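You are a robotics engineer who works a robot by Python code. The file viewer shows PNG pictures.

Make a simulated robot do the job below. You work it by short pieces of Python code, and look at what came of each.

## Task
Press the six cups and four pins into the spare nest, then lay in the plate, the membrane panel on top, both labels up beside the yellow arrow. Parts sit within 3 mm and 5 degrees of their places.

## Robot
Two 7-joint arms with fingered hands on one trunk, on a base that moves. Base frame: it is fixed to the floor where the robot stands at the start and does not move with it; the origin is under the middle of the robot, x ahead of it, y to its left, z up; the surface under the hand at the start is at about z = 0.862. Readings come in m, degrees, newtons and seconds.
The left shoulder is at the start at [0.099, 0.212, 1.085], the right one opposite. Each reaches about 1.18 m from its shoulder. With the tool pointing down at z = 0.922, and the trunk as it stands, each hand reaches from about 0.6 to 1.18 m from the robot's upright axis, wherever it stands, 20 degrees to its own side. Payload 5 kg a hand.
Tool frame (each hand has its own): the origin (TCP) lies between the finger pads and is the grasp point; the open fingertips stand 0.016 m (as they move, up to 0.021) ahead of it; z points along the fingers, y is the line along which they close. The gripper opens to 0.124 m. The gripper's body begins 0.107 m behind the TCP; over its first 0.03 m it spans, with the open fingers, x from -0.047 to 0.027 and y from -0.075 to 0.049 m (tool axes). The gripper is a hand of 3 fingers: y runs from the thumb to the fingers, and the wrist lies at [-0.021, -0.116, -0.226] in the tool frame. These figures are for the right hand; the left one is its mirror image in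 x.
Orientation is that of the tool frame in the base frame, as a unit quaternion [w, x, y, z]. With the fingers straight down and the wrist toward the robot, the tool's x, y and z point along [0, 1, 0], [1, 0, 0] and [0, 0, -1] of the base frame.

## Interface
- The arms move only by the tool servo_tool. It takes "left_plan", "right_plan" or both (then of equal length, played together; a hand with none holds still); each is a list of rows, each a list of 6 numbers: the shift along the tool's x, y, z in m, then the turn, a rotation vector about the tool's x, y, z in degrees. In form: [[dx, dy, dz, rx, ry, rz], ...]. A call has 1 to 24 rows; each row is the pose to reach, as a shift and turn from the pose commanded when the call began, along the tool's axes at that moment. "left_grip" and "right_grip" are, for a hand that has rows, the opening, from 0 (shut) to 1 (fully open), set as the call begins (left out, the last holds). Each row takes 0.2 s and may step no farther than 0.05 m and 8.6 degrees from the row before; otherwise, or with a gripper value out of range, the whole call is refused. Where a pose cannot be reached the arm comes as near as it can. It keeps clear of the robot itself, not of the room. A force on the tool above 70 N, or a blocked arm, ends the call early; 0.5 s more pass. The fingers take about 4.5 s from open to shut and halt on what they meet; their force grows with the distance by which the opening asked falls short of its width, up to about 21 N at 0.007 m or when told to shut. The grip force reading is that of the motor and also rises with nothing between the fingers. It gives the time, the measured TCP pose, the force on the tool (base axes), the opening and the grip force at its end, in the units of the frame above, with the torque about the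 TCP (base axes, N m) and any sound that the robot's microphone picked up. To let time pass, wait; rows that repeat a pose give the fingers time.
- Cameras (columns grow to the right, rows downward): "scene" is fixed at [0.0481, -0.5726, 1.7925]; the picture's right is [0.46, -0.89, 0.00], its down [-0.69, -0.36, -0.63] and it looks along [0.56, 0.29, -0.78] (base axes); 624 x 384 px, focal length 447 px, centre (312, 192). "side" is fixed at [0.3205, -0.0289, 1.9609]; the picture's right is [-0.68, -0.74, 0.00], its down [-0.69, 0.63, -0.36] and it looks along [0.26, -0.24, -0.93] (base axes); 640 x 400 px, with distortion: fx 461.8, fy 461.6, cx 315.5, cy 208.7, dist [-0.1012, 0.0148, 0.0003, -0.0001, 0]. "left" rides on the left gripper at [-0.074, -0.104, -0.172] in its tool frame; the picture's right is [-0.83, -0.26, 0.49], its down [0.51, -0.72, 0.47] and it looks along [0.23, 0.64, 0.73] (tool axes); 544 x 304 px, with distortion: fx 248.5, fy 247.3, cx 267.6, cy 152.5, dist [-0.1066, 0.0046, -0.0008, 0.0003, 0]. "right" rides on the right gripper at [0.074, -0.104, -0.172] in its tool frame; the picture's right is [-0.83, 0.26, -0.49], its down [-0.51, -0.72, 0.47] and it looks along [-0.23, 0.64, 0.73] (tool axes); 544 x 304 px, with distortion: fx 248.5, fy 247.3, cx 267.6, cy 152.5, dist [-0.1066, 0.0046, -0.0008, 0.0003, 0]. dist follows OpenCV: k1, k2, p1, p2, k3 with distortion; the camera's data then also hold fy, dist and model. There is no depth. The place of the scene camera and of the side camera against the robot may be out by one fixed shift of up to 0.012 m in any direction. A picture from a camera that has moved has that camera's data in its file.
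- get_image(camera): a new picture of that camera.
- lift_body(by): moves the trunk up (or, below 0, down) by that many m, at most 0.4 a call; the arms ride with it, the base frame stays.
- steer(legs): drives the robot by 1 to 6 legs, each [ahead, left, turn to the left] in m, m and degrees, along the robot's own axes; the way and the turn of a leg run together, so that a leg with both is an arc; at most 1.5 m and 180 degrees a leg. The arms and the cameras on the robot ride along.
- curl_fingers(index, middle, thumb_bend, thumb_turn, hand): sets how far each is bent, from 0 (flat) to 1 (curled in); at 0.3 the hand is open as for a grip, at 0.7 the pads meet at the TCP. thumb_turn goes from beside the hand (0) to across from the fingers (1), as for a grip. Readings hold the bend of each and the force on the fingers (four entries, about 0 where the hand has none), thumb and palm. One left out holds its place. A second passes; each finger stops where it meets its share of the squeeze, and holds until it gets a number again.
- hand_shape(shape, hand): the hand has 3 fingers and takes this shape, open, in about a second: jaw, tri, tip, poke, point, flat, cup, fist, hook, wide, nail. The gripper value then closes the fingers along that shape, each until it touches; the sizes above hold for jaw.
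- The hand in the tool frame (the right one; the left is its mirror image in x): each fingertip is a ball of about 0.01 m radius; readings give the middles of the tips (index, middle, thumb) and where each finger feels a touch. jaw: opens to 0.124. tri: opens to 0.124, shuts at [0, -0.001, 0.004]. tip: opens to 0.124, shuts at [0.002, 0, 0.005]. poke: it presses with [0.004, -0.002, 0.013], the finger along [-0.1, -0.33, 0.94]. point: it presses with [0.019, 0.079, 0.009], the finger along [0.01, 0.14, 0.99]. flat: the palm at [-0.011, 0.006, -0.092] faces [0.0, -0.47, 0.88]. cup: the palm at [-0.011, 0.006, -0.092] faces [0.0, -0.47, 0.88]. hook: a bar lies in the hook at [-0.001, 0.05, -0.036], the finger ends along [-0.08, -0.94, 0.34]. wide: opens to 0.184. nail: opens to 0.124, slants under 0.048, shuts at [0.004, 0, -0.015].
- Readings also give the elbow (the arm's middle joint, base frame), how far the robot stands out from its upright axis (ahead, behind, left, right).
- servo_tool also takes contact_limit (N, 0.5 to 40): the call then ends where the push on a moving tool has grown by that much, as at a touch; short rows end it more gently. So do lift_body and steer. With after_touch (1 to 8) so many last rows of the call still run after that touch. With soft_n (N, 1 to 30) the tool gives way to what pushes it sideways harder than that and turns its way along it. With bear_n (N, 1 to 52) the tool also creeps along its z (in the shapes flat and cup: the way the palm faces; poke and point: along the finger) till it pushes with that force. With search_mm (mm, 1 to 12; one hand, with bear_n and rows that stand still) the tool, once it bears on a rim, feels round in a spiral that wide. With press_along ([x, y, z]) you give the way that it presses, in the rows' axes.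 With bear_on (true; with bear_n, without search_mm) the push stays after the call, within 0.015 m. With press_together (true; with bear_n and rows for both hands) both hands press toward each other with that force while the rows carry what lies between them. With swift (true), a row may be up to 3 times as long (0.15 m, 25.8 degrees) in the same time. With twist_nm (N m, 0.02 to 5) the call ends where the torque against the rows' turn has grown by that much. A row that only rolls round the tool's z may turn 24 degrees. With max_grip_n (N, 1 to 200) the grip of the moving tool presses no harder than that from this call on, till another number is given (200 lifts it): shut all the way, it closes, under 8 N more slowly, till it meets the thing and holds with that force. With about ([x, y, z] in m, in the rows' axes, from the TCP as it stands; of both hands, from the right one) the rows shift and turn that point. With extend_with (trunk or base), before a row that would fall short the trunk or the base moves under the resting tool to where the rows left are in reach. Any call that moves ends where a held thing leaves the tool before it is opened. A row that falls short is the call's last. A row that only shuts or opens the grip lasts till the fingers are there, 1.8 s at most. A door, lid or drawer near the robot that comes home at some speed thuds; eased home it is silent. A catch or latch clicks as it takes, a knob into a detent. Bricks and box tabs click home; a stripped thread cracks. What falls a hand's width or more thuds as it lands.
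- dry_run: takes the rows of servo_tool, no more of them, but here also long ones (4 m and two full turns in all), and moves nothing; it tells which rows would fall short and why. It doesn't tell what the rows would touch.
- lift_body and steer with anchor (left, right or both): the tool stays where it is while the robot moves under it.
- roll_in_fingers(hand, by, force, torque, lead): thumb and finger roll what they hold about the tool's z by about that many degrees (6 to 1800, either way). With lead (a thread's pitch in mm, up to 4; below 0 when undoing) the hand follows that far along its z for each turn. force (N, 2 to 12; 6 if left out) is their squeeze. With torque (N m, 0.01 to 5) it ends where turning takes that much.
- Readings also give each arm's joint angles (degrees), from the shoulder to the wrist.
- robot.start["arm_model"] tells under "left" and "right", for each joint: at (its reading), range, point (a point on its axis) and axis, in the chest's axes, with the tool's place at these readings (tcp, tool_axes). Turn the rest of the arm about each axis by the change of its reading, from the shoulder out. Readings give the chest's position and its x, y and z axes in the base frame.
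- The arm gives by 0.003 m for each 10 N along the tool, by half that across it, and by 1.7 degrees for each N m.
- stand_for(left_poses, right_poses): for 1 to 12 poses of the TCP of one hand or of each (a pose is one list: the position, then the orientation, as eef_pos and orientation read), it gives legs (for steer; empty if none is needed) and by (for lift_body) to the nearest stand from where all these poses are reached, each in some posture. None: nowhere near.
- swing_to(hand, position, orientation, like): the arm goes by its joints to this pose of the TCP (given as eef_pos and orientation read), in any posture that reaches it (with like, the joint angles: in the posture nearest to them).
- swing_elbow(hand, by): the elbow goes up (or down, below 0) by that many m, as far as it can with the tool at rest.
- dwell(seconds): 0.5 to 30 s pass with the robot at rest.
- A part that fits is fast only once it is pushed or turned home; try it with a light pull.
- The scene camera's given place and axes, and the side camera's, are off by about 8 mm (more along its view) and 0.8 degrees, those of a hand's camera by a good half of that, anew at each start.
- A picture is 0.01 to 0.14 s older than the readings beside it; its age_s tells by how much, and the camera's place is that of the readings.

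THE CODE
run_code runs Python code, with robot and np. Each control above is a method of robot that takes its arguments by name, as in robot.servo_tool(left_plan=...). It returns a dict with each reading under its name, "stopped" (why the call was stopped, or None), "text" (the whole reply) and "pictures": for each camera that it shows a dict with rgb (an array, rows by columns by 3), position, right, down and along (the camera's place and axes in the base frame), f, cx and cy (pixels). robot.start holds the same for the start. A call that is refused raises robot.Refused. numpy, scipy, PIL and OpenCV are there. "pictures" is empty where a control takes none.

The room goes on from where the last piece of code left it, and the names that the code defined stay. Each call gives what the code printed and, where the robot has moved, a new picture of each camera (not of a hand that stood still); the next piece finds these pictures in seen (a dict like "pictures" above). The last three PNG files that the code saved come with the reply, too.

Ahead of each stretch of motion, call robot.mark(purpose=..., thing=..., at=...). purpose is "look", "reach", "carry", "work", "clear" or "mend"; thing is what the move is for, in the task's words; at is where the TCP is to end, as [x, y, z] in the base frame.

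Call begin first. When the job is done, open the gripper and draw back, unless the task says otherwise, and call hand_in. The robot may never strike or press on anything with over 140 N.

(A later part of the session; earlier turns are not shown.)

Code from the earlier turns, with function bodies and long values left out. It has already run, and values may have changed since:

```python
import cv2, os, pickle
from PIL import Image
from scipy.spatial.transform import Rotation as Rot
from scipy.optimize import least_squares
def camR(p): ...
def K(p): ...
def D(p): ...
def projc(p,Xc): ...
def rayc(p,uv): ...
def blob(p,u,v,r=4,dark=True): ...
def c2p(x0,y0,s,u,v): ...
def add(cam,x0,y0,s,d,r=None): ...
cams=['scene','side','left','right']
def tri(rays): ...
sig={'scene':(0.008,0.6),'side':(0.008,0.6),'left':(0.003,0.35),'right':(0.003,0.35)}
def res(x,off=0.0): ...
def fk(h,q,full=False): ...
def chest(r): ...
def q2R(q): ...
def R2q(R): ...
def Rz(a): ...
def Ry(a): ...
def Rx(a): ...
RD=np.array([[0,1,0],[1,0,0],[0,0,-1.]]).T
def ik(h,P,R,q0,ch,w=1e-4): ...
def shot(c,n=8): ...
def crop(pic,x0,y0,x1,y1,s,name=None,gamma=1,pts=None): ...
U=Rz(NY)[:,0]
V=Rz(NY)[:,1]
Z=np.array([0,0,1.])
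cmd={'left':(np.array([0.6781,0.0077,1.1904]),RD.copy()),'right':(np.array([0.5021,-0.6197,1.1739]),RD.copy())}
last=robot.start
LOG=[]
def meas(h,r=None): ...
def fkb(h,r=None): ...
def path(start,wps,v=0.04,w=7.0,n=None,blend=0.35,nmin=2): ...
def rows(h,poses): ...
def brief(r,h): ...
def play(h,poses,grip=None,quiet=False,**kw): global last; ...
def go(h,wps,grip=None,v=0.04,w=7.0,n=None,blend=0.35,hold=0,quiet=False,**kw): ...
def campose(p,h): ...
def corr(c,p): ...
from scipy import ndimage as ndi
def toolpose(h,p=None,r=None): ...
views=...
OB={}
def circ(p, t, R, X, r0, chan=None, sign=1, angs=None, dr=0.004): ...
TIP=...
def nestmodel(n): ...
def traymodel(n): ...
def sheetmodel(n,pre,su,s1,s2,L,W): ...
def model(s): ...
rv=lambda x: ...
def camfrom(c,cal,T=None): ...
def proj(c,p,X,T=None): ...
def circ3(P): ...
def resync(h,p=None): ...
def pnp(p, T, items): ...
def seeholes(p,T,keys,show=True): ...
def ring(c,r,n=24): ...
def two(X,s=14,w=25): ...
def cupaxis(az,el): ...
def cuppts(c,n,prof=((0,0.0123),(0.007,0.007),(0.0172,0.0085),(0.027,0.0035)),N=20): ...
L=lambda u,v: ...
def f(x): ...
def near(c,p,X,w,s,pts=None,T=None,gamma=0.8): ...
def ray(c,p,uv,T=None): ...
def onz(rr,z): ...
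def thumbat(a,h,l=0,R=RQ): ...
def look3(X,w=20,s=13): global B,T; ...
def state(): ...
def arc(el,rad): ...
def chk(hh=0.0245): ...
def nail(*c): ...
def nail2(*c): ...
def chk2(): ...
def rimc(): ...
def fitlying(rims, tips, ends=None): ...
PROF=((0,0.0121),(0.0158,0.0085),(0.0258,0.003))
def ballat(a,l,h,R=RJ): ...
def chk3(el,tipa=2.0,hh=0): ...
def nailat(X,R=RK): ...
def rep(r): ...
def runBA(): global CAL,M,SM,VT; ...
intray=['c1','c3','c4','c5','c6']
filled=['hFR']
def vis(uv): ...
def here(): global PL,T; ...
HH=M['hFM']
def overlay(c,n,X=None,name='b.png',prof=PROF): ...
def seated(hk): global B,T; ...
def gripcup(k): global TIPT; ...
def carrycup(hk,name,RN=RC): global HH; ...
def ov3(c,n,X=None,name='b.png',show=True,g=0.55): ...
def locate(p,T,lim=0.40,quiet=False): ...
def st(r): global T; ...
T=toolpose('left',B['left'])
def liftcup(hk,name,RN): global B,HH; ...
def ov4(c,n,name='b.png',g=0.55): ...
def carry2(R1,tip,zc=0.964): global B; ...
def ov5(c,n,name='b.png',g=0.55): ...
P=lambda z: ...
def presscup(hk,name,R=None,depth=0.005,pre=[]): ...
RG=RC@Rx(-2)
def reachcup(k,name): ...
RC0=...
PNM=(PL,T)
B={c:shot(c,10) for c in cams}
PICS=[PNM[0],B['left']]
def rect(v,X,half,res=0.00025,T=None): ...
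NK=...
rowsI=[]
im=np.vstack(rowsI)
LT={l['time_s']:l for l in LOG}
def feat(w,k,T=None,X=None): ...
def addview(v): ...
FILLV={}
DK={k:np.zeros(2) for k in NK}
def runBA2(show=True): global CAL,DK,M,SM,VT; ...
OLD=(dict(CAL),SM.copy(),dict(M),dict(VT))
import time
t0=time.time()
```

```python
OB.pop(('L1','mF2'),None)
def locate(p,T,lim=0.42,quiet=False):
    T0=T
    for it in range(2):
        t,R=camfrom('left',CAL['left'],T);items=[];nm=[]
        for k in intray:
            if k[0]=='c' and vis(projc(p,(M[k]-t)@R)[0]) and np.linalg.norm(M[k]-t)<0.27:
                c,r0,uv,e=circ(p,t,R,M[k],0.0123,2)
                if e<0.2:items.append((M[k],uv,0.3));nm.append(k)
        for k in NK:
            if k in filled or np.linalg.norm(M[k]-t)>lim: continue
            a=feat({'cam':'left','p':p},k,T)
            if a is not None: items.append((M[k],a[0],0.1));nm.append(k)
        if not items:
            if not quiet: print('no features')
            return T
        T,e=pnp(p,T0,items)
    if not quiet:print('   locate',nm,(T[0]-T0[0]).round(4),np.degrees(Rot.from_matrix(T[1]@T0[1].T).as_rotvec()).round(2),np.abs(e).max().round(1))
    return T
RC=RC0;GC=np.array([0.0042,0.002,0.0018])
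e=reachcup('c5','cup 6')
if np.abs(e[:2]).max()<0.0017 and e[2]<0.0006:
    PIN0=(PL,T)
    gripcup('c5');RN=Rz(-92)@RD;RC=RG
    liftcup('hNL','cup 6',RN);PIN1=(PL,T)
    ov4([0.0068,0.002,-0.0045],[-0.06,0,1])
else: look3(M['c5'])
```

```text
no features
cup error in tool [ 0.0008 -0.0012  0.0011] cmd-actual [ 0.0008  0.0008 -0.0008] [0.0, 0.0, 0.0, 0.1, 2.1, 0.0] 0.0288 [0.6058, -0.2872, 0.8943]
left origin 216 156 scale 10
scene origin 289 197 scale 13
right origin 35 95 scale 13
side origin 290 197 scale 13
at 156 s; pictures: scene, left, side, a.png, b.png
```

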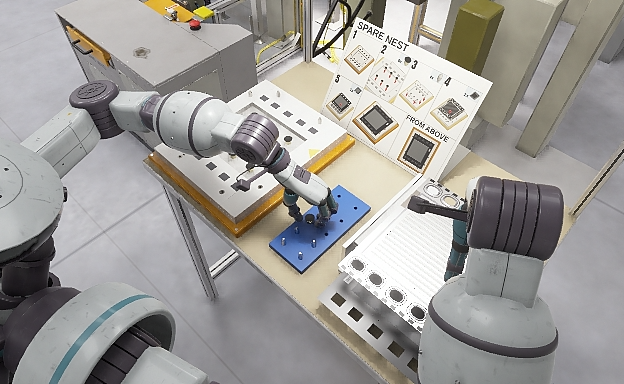

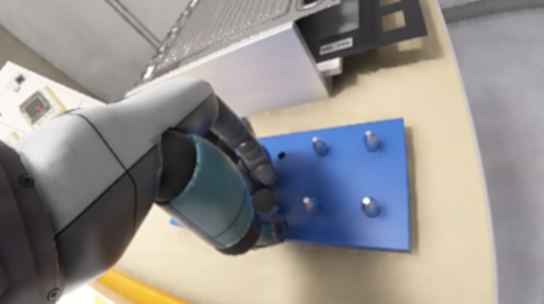

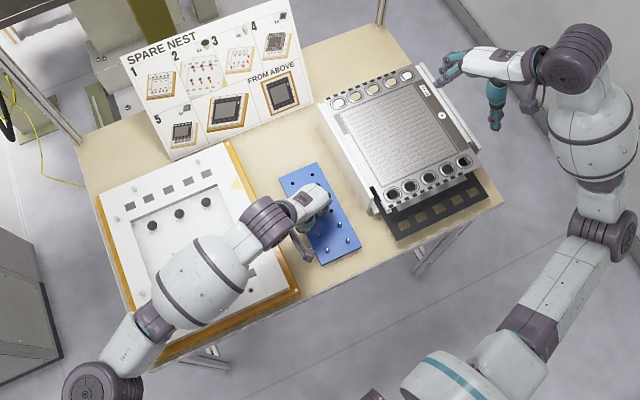

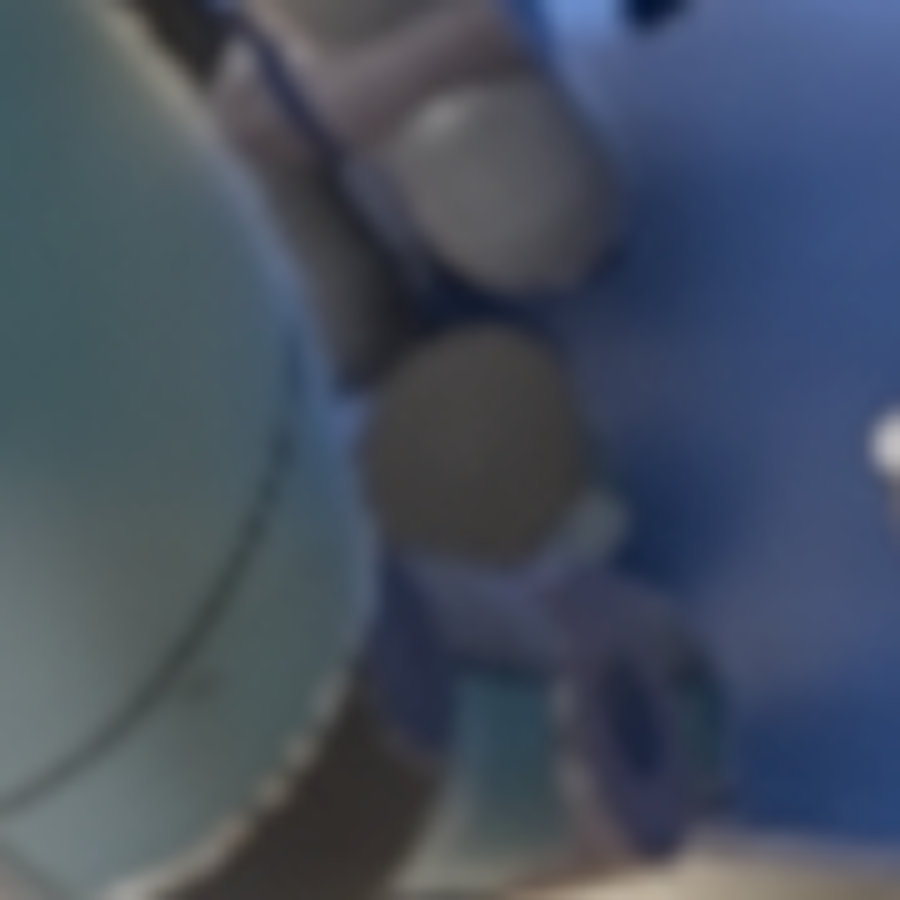

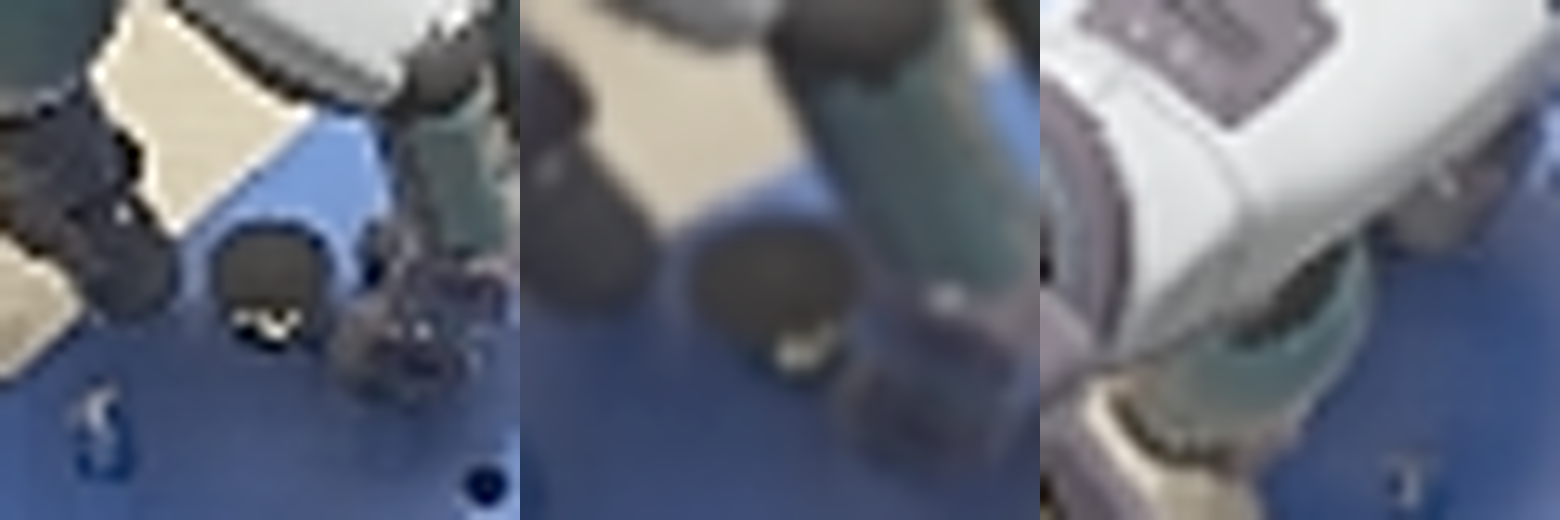

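```python
print(last.get('left_touch'),[T[0]+T[1]@np.array(x) for x in last['left_touch'] if x])
PIN0=(B['left'],T)
gripcup('c5');RN=Rz(-92)@RD;RC=RG
liftcup('hNL','cup 6',RN);PIN1=(B['left'],T)
ov4([0.0068,0.002,-0.0045],[-0.06,0,1])
```

```text
[None, None, [-0.0049, -0.0295, 0.0173]] [array([ 0.5947, -0.2587,  0.8757])]
no features
    [1.9, 3.5, 0.0, 0.1, 3.8, 0.1] 0.012 [[-0.0006, 0.0082, 0.0021], [0.011, 0.0115, 0.0021], [0.0041, -0.005, 0.0029]] [-1.3, 0.5, -0.5] [[-0.0087, 0.0093, 0.0032], [0.0161, 0.0163, 0.0054], [-0.001, -0.0115, 0.0008]]
   top (array([0.007 , 0.0035, 0.0025]), np.float64(0.008961182598483247), array([-0.897 ,  3.1531])) hole [0.0059 0.0016 0.0018]
    [1.5, 4.4, 0.0, 0.0, 4.3, 0.1] 0.0119 [[-0.0013, 0.008, 0.0026], [0.0116, 0.0095, 0.0023], [0.0038, -0.006, 0.0015]] [-0.2, 0.4, -0.5] [[-0.0087, 0.0093, 0.0032], [0.0161, 0.0163, 0.0054], [-0.001, -0.0115, 0.0008]]
no features
scene origin 296 196 scale 20
right origin 31 84 scale 13
left origin 239 175 scale 10
scene origin 296 196 scale 20
right origin 31 84 scale 13
left origin 239 175 scale 10
at 159 s; pictures: scene, left, side, b.png
```

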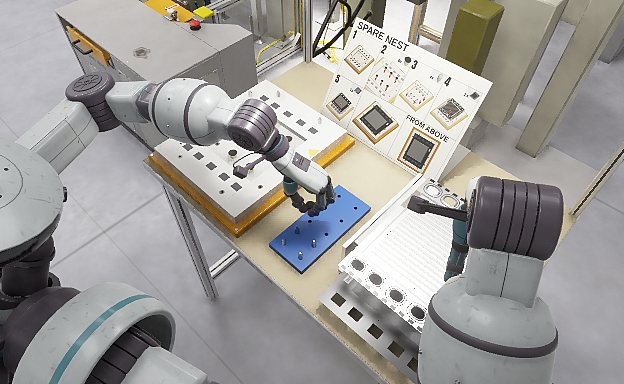

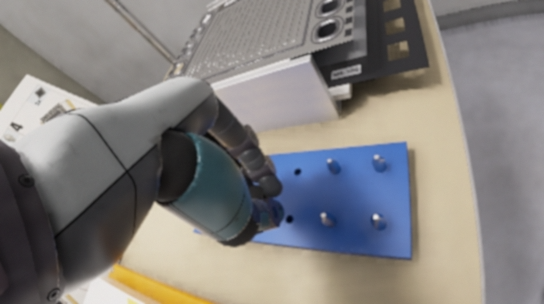

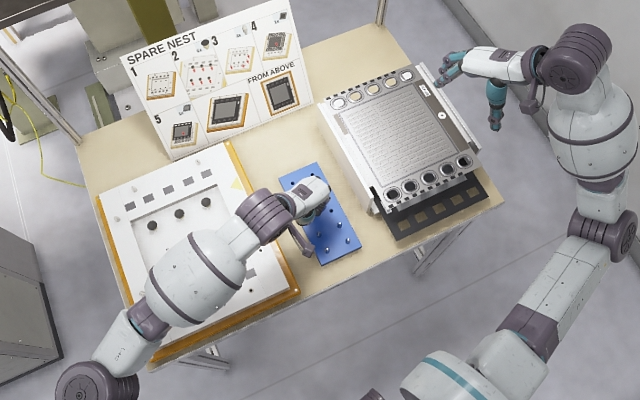

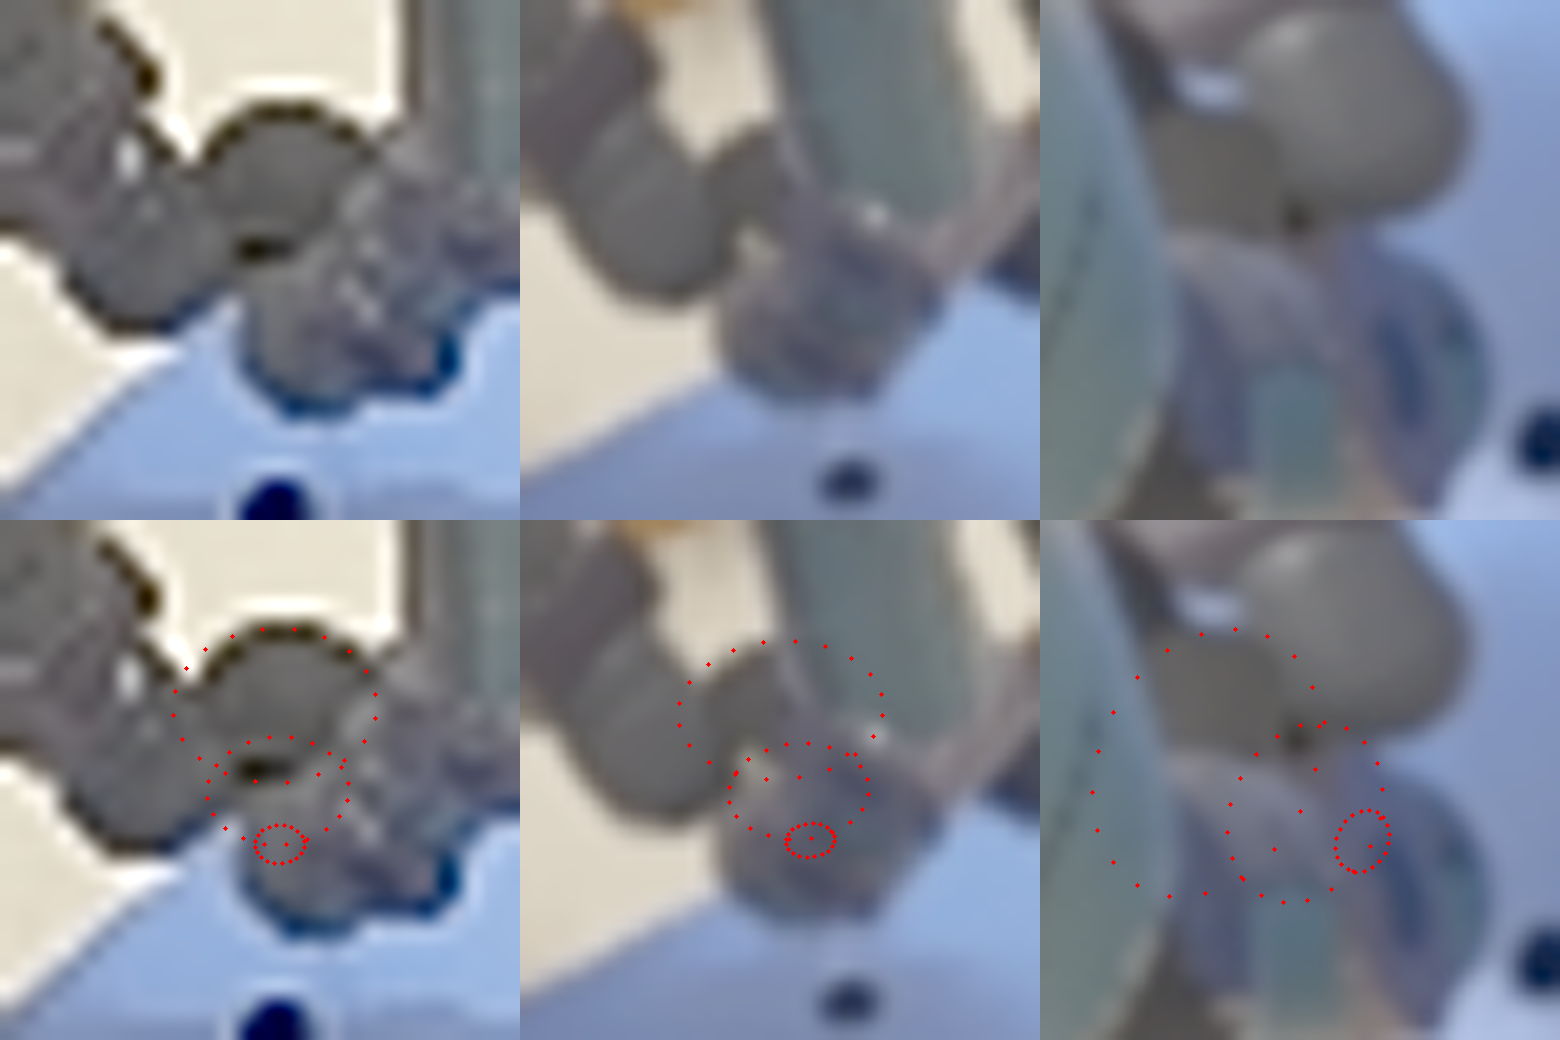

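```python
OFFN=np.array([0.0003,0.0,-0.0005])
R1=RN@Rx(1);tip=np.array([0.0057,0.004,0.0197])
r=carry2(R1,tip,0.958)
ov5([0.0078,0.0028,-0.006],[-0.08,0.04,1])
```

```text
162.3 None None F tool [-0.  -0.5  0.8] [4.1, 8.4, 0.0, 0.0, 6.2, 0.0] 0.0075 [[-0.0006, 0.0077, 0.002], [0.0108, 0.01, 0.0029], [0.0035, -0.0061, 0.0015]]
    hole in tool [0.0066 0.0046 0.0221] cmd-actual [ 0.0013 -0.0006  0.0001] z 0.9207
[[-0.0076, 0.0084, 0.0036], [0.0157, 0.0147, 0.0046], [-0.0007, -0.0111, 0.0029]]
   locate ['pRF', 'pRN', 'pNR', 'pNL', 'sN1', 'sN2', 'sN3', 'sN4', 'sN5'] [-0.0002  0.      0.0001] [-0.06 -0.   -0.06] 4.9
tip [0.0057 0.0038 0.0197]
scene origin 205 130 scale 21
right origin 0 0 scale 21
side origin 161 268 scale 21
left origin 244 180 scale 10
scene origin 205 130 scale 21
right origin 0 0 scale 21
side origin 161 268 scale 21
left origin 244 180 scale 10
at 162 s; pictures: scene, left, side, b.png
```

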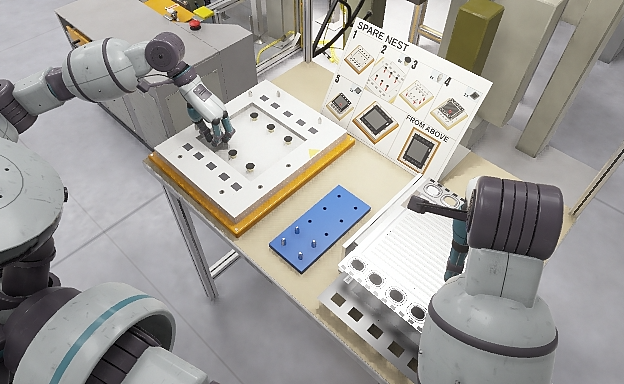

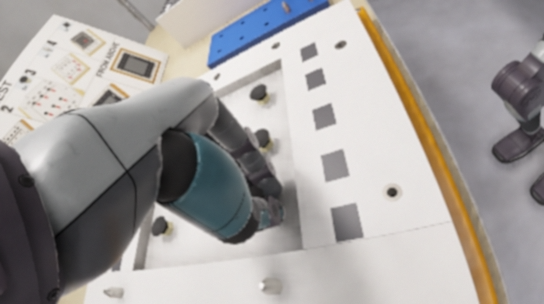

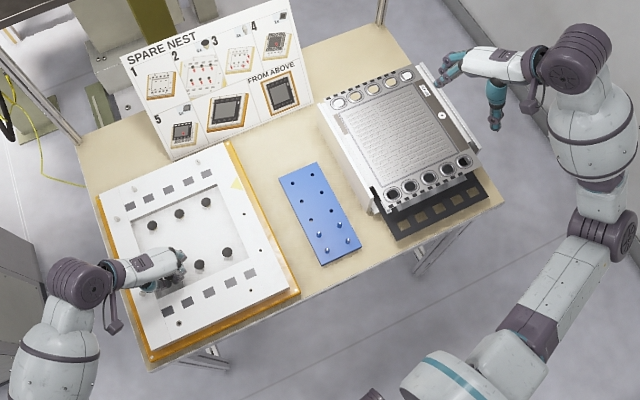

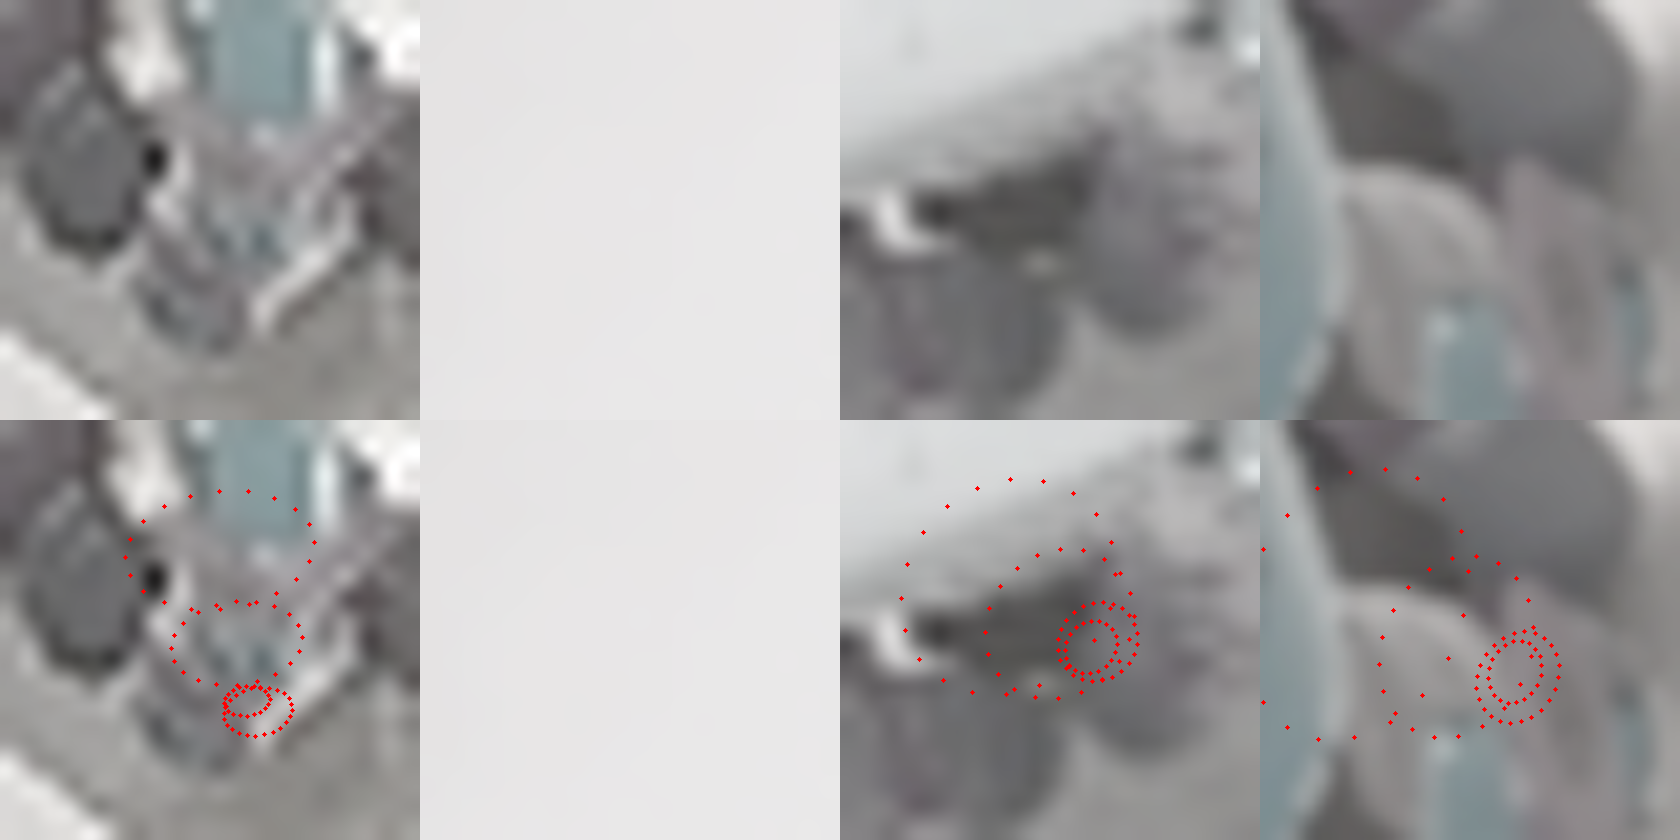

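```python
views['N3']={'cam':'left','p':B['left'],'T':toolpose('left',B['left'])};addview('N3')
p0=cmd['left'][0]+R1@np.array([0.0008,0.001,0])
r=play('left',[(p0+[0,0,-z],R1) for z in(0.001,0.0035,0.006)],quiet=True);st(r);print(r['left_fingertips'])
B={c:shot(c,10) for c in cams};ov5([0.0078,0.0028,-0.006],[-0.08,0.04,1])
```

```text
N3 ['pRF', 'pRN', 'pNR', 'pNL', 'sN1', 'sN2', 'sN3', 'sN4', 'sN5']
163.1 None None F tool [ 0.5  0.1 -0.1] [4.0, 9.3, 0.0, 0.0, 6.2, 0.0] 0.0076 [[-0.0005, 0.0087, 0.0014], [0.0113, 0.0095, 0.0044], [0.0046, -0.0057, 0.0012]]
    hole in tool [0.0052 0.0022 0.0165] cmd-actual [ 0.0008  0.0008 -0.0003] z 0.915
[[-0.0076, 0.0084, 0.0036], [0.0157, 0.0147, 0.0046], [-0.0007, -0.0111, 0.0029]]
tip [0.0057 0.0038 0.0197]
scene origin 206 132 scale 21
right origin 0 1 scale 21
side origin 162 267 scale 21
left origin 244 180 scale 10
scene origin 206 132 scale 21
right origin 0 1 scale 21
side origin 162 267 scale 21
left origin 244 180 scale 10
at 163 s; pictures: scene, left, side, b.png
```

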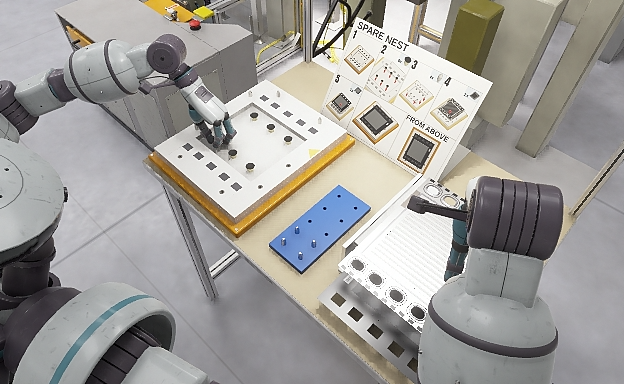

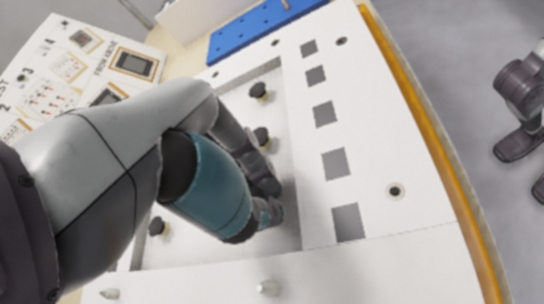

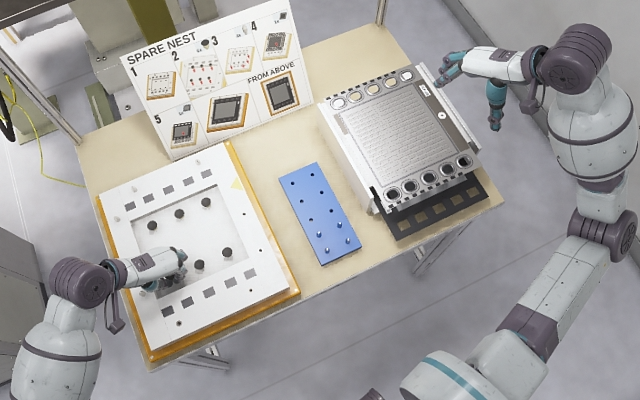

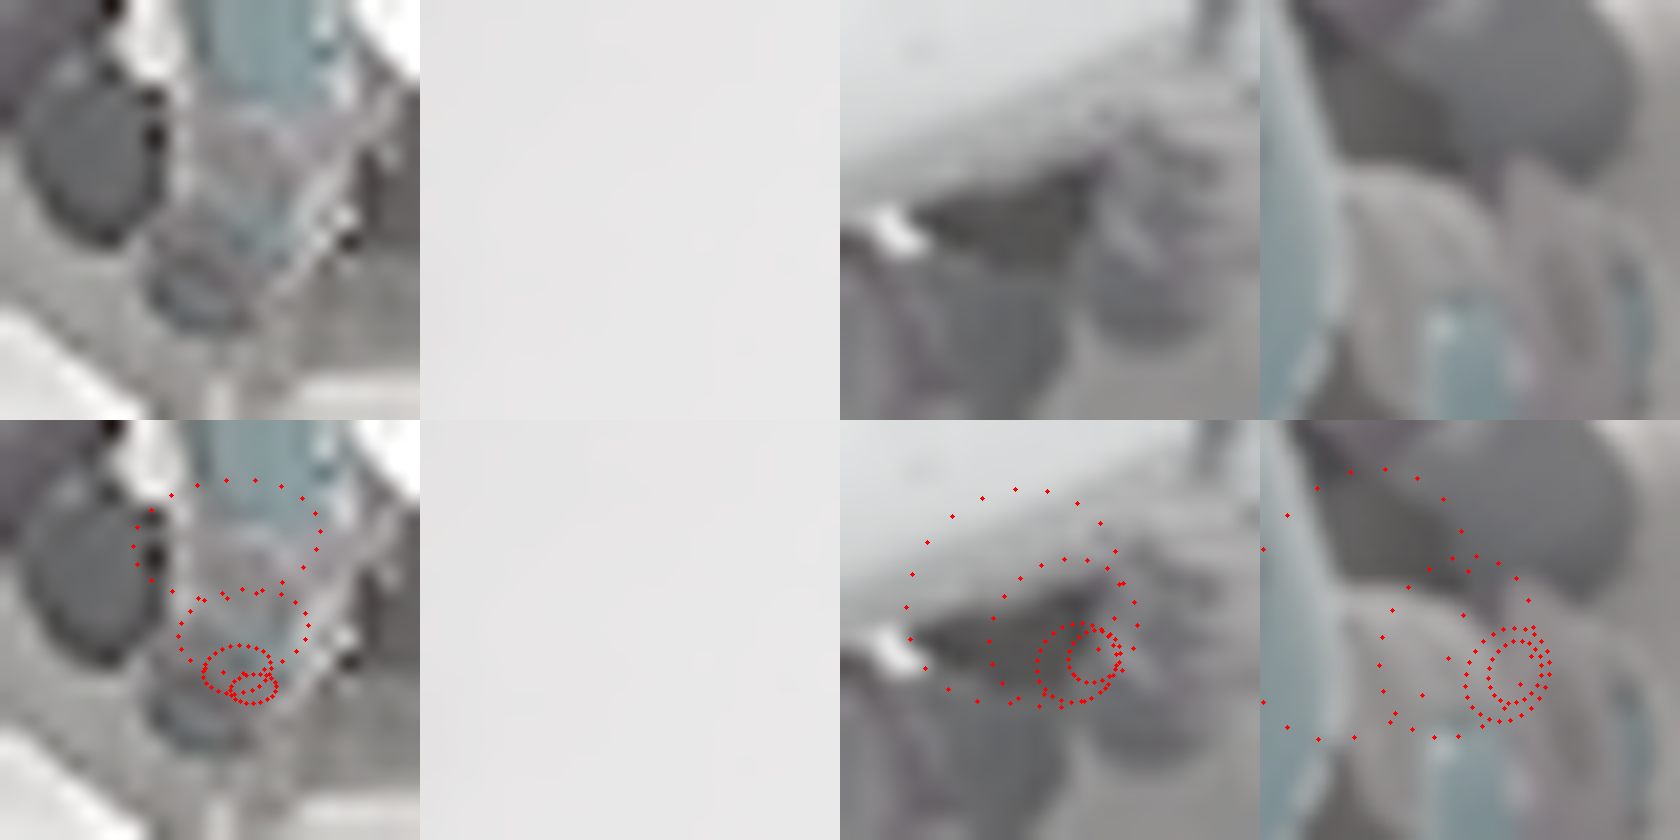

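```python
r=play('left',[cmd['left']],grip=0.17,quiet=True);st(r)
B={c:shot(c,10) for c in cams};ov5(T[1].T@(HH+[0,0,0.0165]-T[0]),T[1].T@-Z)
```

```text
164.6 None None F tool [ 0.3  1.2 -1.9] [1.5, 0.1, 0.1, 0.0, 0.1, 0.0] 0.0208 [[-0.013, 0.0205, 0.0154], None, None]
    hole in tool [0.0052 0.002  0.0171] cmd-actual [ 0.0007  0.0009 -0.0009] z 0.9157
tip [0.0051 0.0021 0.0264]
scene origin 206 131 scale 21
right origin 0 1 scale 21
side origin 162 267 scale 21
left origin 244 180 scale 10
scene origin 206 131 scale 21
right origin 0 1 scale 21
side origin 162 267 scale 21
left origin 244 180 scale 10
at 165 s; pictures: scene, left, side, b.png
```

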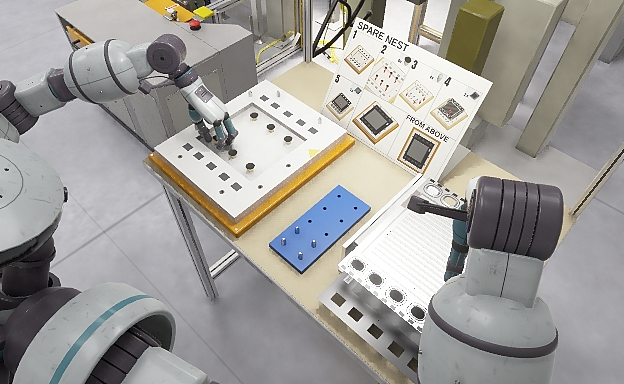

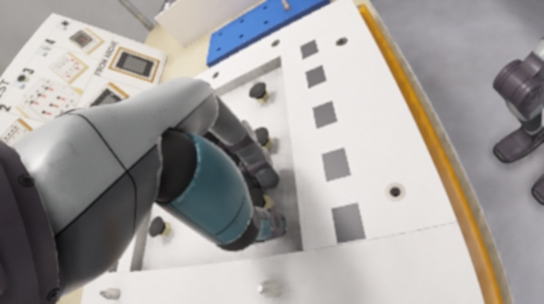

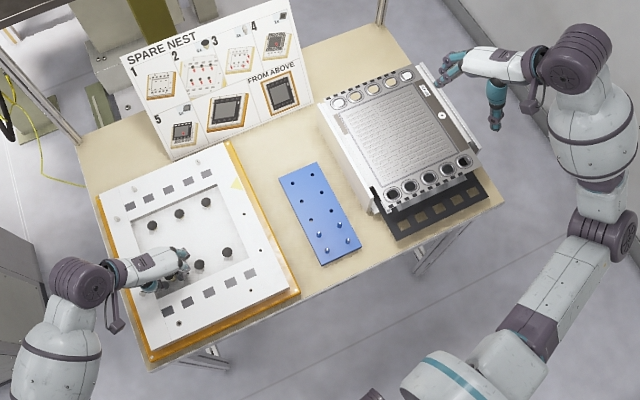

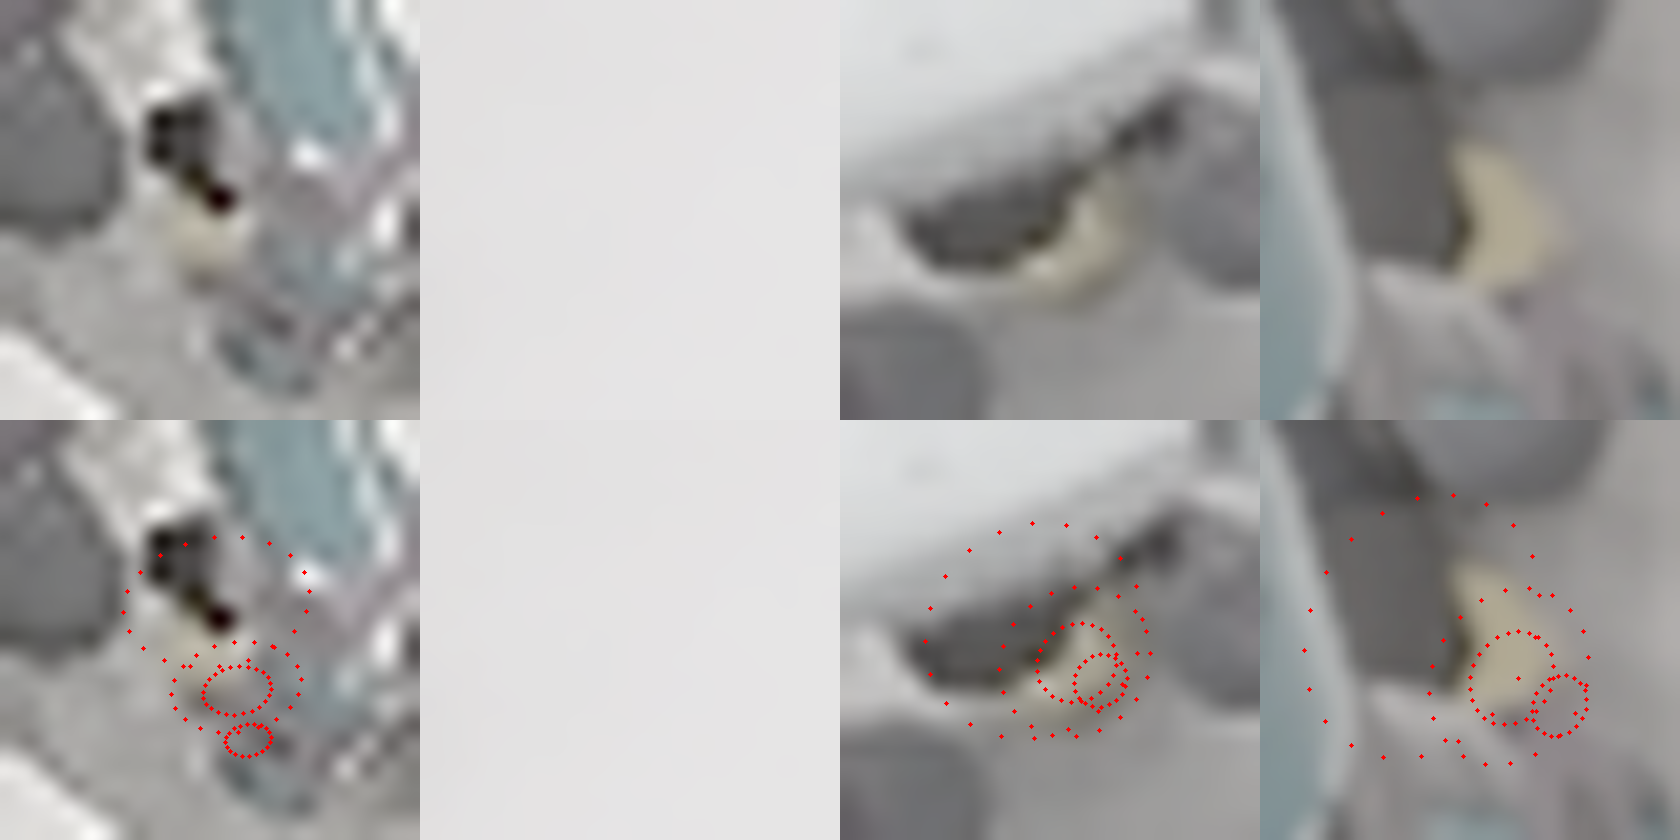

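```python
RP=RN@Rx(-5);offS=np.array([0.0006,0.0005,0]);NL=np.array([-0.003,-0.0293,0.0163])
top=HH+[0,0,0.0163]
robot.mark(purpose='mend',thing='cup 6',at=[float(v) for v in nailat(top,RP)[0]])
p0,R0=cmd['left'];p1=p0+R0@np.array([0.002,0,0])
ps=[(p0+[0,0,0.001],R0),(p0*0.5+p1*0.5+[0,0,0.002],R0),(p1+[0,0,0.004],R0)]
ps+=path(ps[-1],[(np.r_[p1[:2],0.948],R0),nailat(top+[0.001,0,0.014],RP)],v=0.016,blend=0.4)
r=play('left',ps,grip=0.24,quiet=True);filled.append('hNL');st(r)
B={c:shot(c,12) for c in cams}
def ovw(c,n,g=0.6):
    n=np.array(n,float);n/=np.linalg.norm(n);c=HH+np.array(c)
    pts=np.vstack([cuppts(c,n,PROF)[:40]]);X=HH+[0,0,0.013];print('tip',c-0.0258*n-HH)
    Image.fromarray(np.vstack([np.hstack([near('scene',B['scene'],X,10,26,P,None,g),near('side',B['side'],X,10,26,P,None,g),near('left',B['left'],X,26,10,P,T,g)]) for P in(None,pts)])).save('b.png')
ovw([0.0065,0,0.0195],[0.36,0,0.93])
```

```text
167.1 None None F tool [ 0.1  0.  -0.3] [0.0, 0.1, 0.0, 0.0, 0.0, 0.0] 0.0289 None
    hole in tool [-0.0047 -0.033   0.0462] cmd-actual [0.     0.0016 0.0001] z 0.9475
tip [-0.0028  0.     -0.0046]
scene origin 206 130 scale 26
side origin 161 266 scale 26
left origin 270 212 scale 10
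scene origin 206 130 scale 26
side origin 161 266 scale 26
left origin 270 212 scale 10
at 167 s; pictures: scene, left, side, b.png
```

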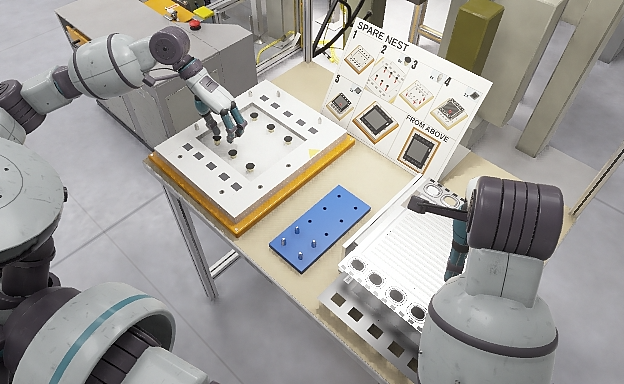

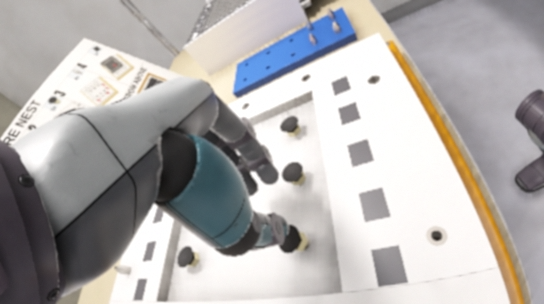

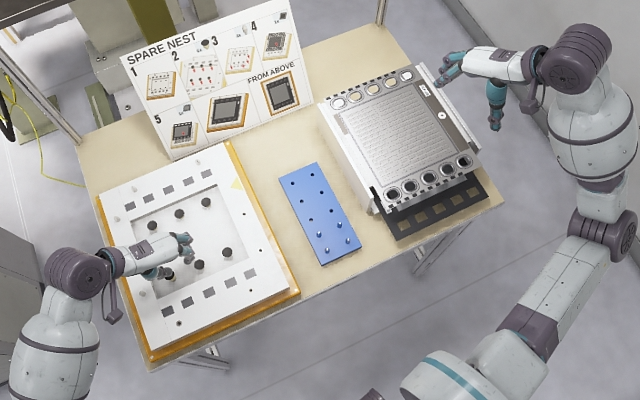

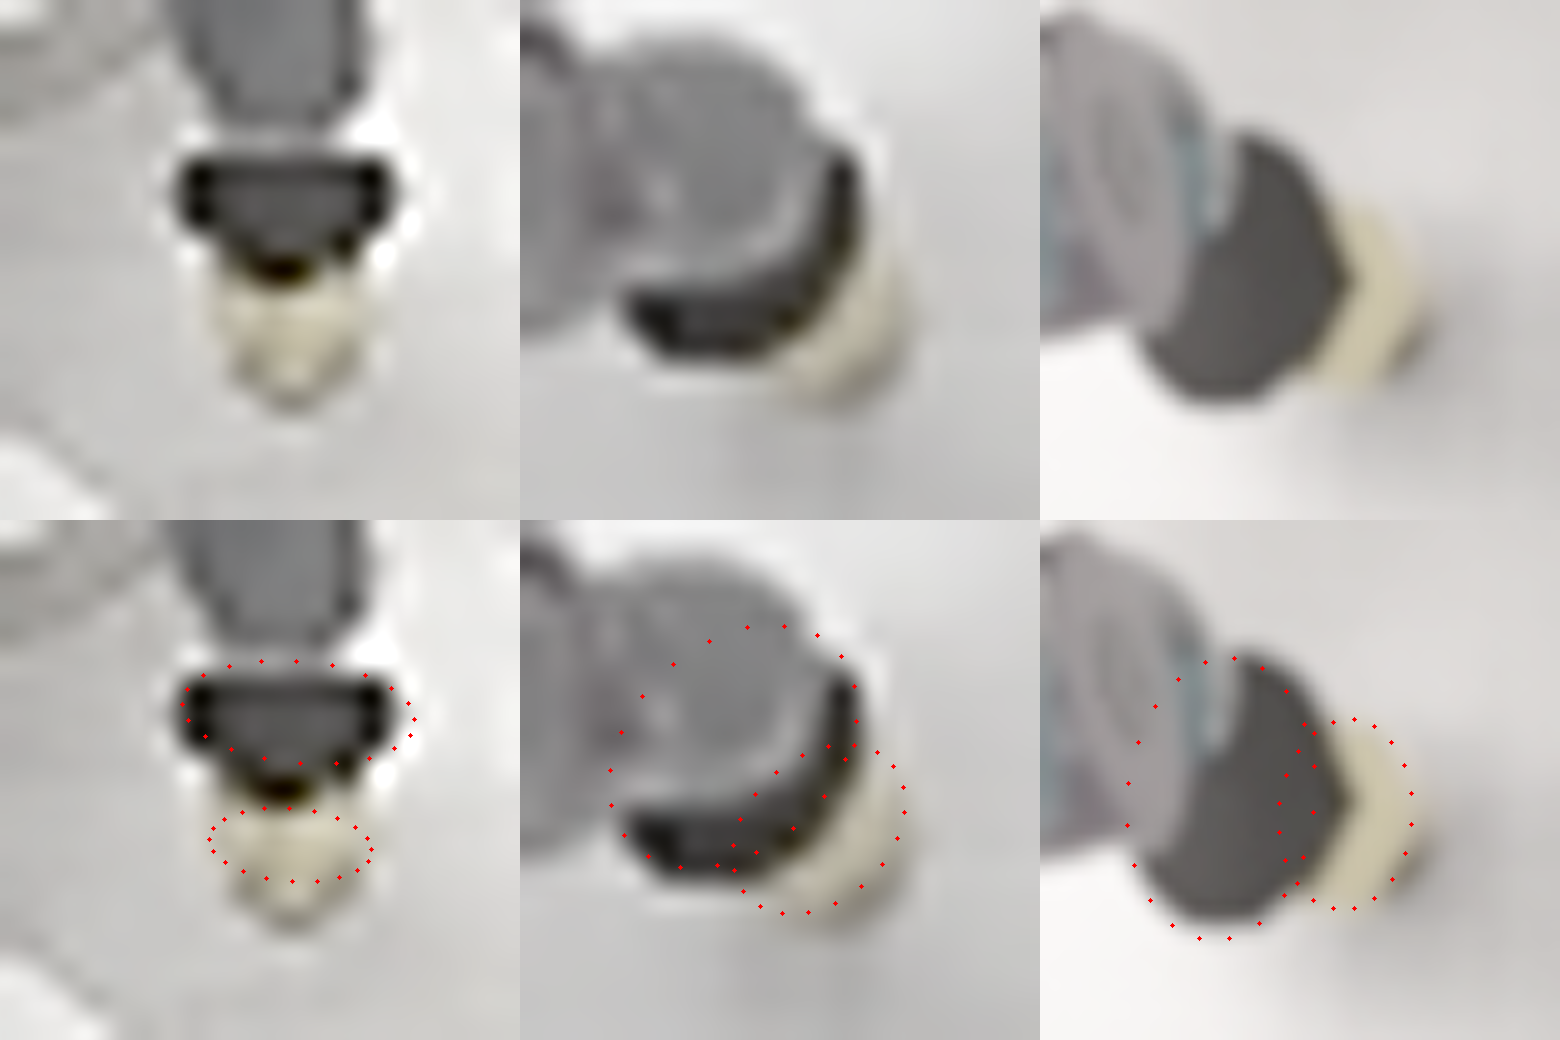

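```python
offS=np.array([0.0003,0.001,0])
robot.mark(purpose='work',thing='cup 6',at=[float(v) for v in nailat(top,RP)[0]])
ps=[nailat(HH+np.array([x,0,z])/1000,RP) for x,z in[(3,25),(3,21.5),(2.5,19.5),(0.5,18.3),(-1.5,16.8),(-2.5,14.8),(-2.3,11.5),(-2.3,11.5)]]
r=play('left',ps,quiet=True);st(r)
B={c:shot(c,8) for c in cams};ovw([0,0,0.0163],[0,0.001,1])
```

```text
169.1 None snap F tool [ 1.   1.3 -9.4] [0.0, 0.0, 0.0, 0.1, 9.5, 0.1] 0.0295 [None, None, [-0.0035, -0.0291, 0.0162]]
    hole in tool [-0.0017 -0.0288  0.032 ] cmd-actual [-0.0005 -0.0007 -0.004 ] z 0.9329
tip [ 0.     -0.     -0.0095]
scene origin 206 130 scale 26
side origin 161 266 scale 26
left origin 259 205 scale 10
scene origin 206 130 scale 26
side origin 161 266 scale 26
left origin 259 205 scale 10
at 169 s; pictures: scene, left, side, b.png
```

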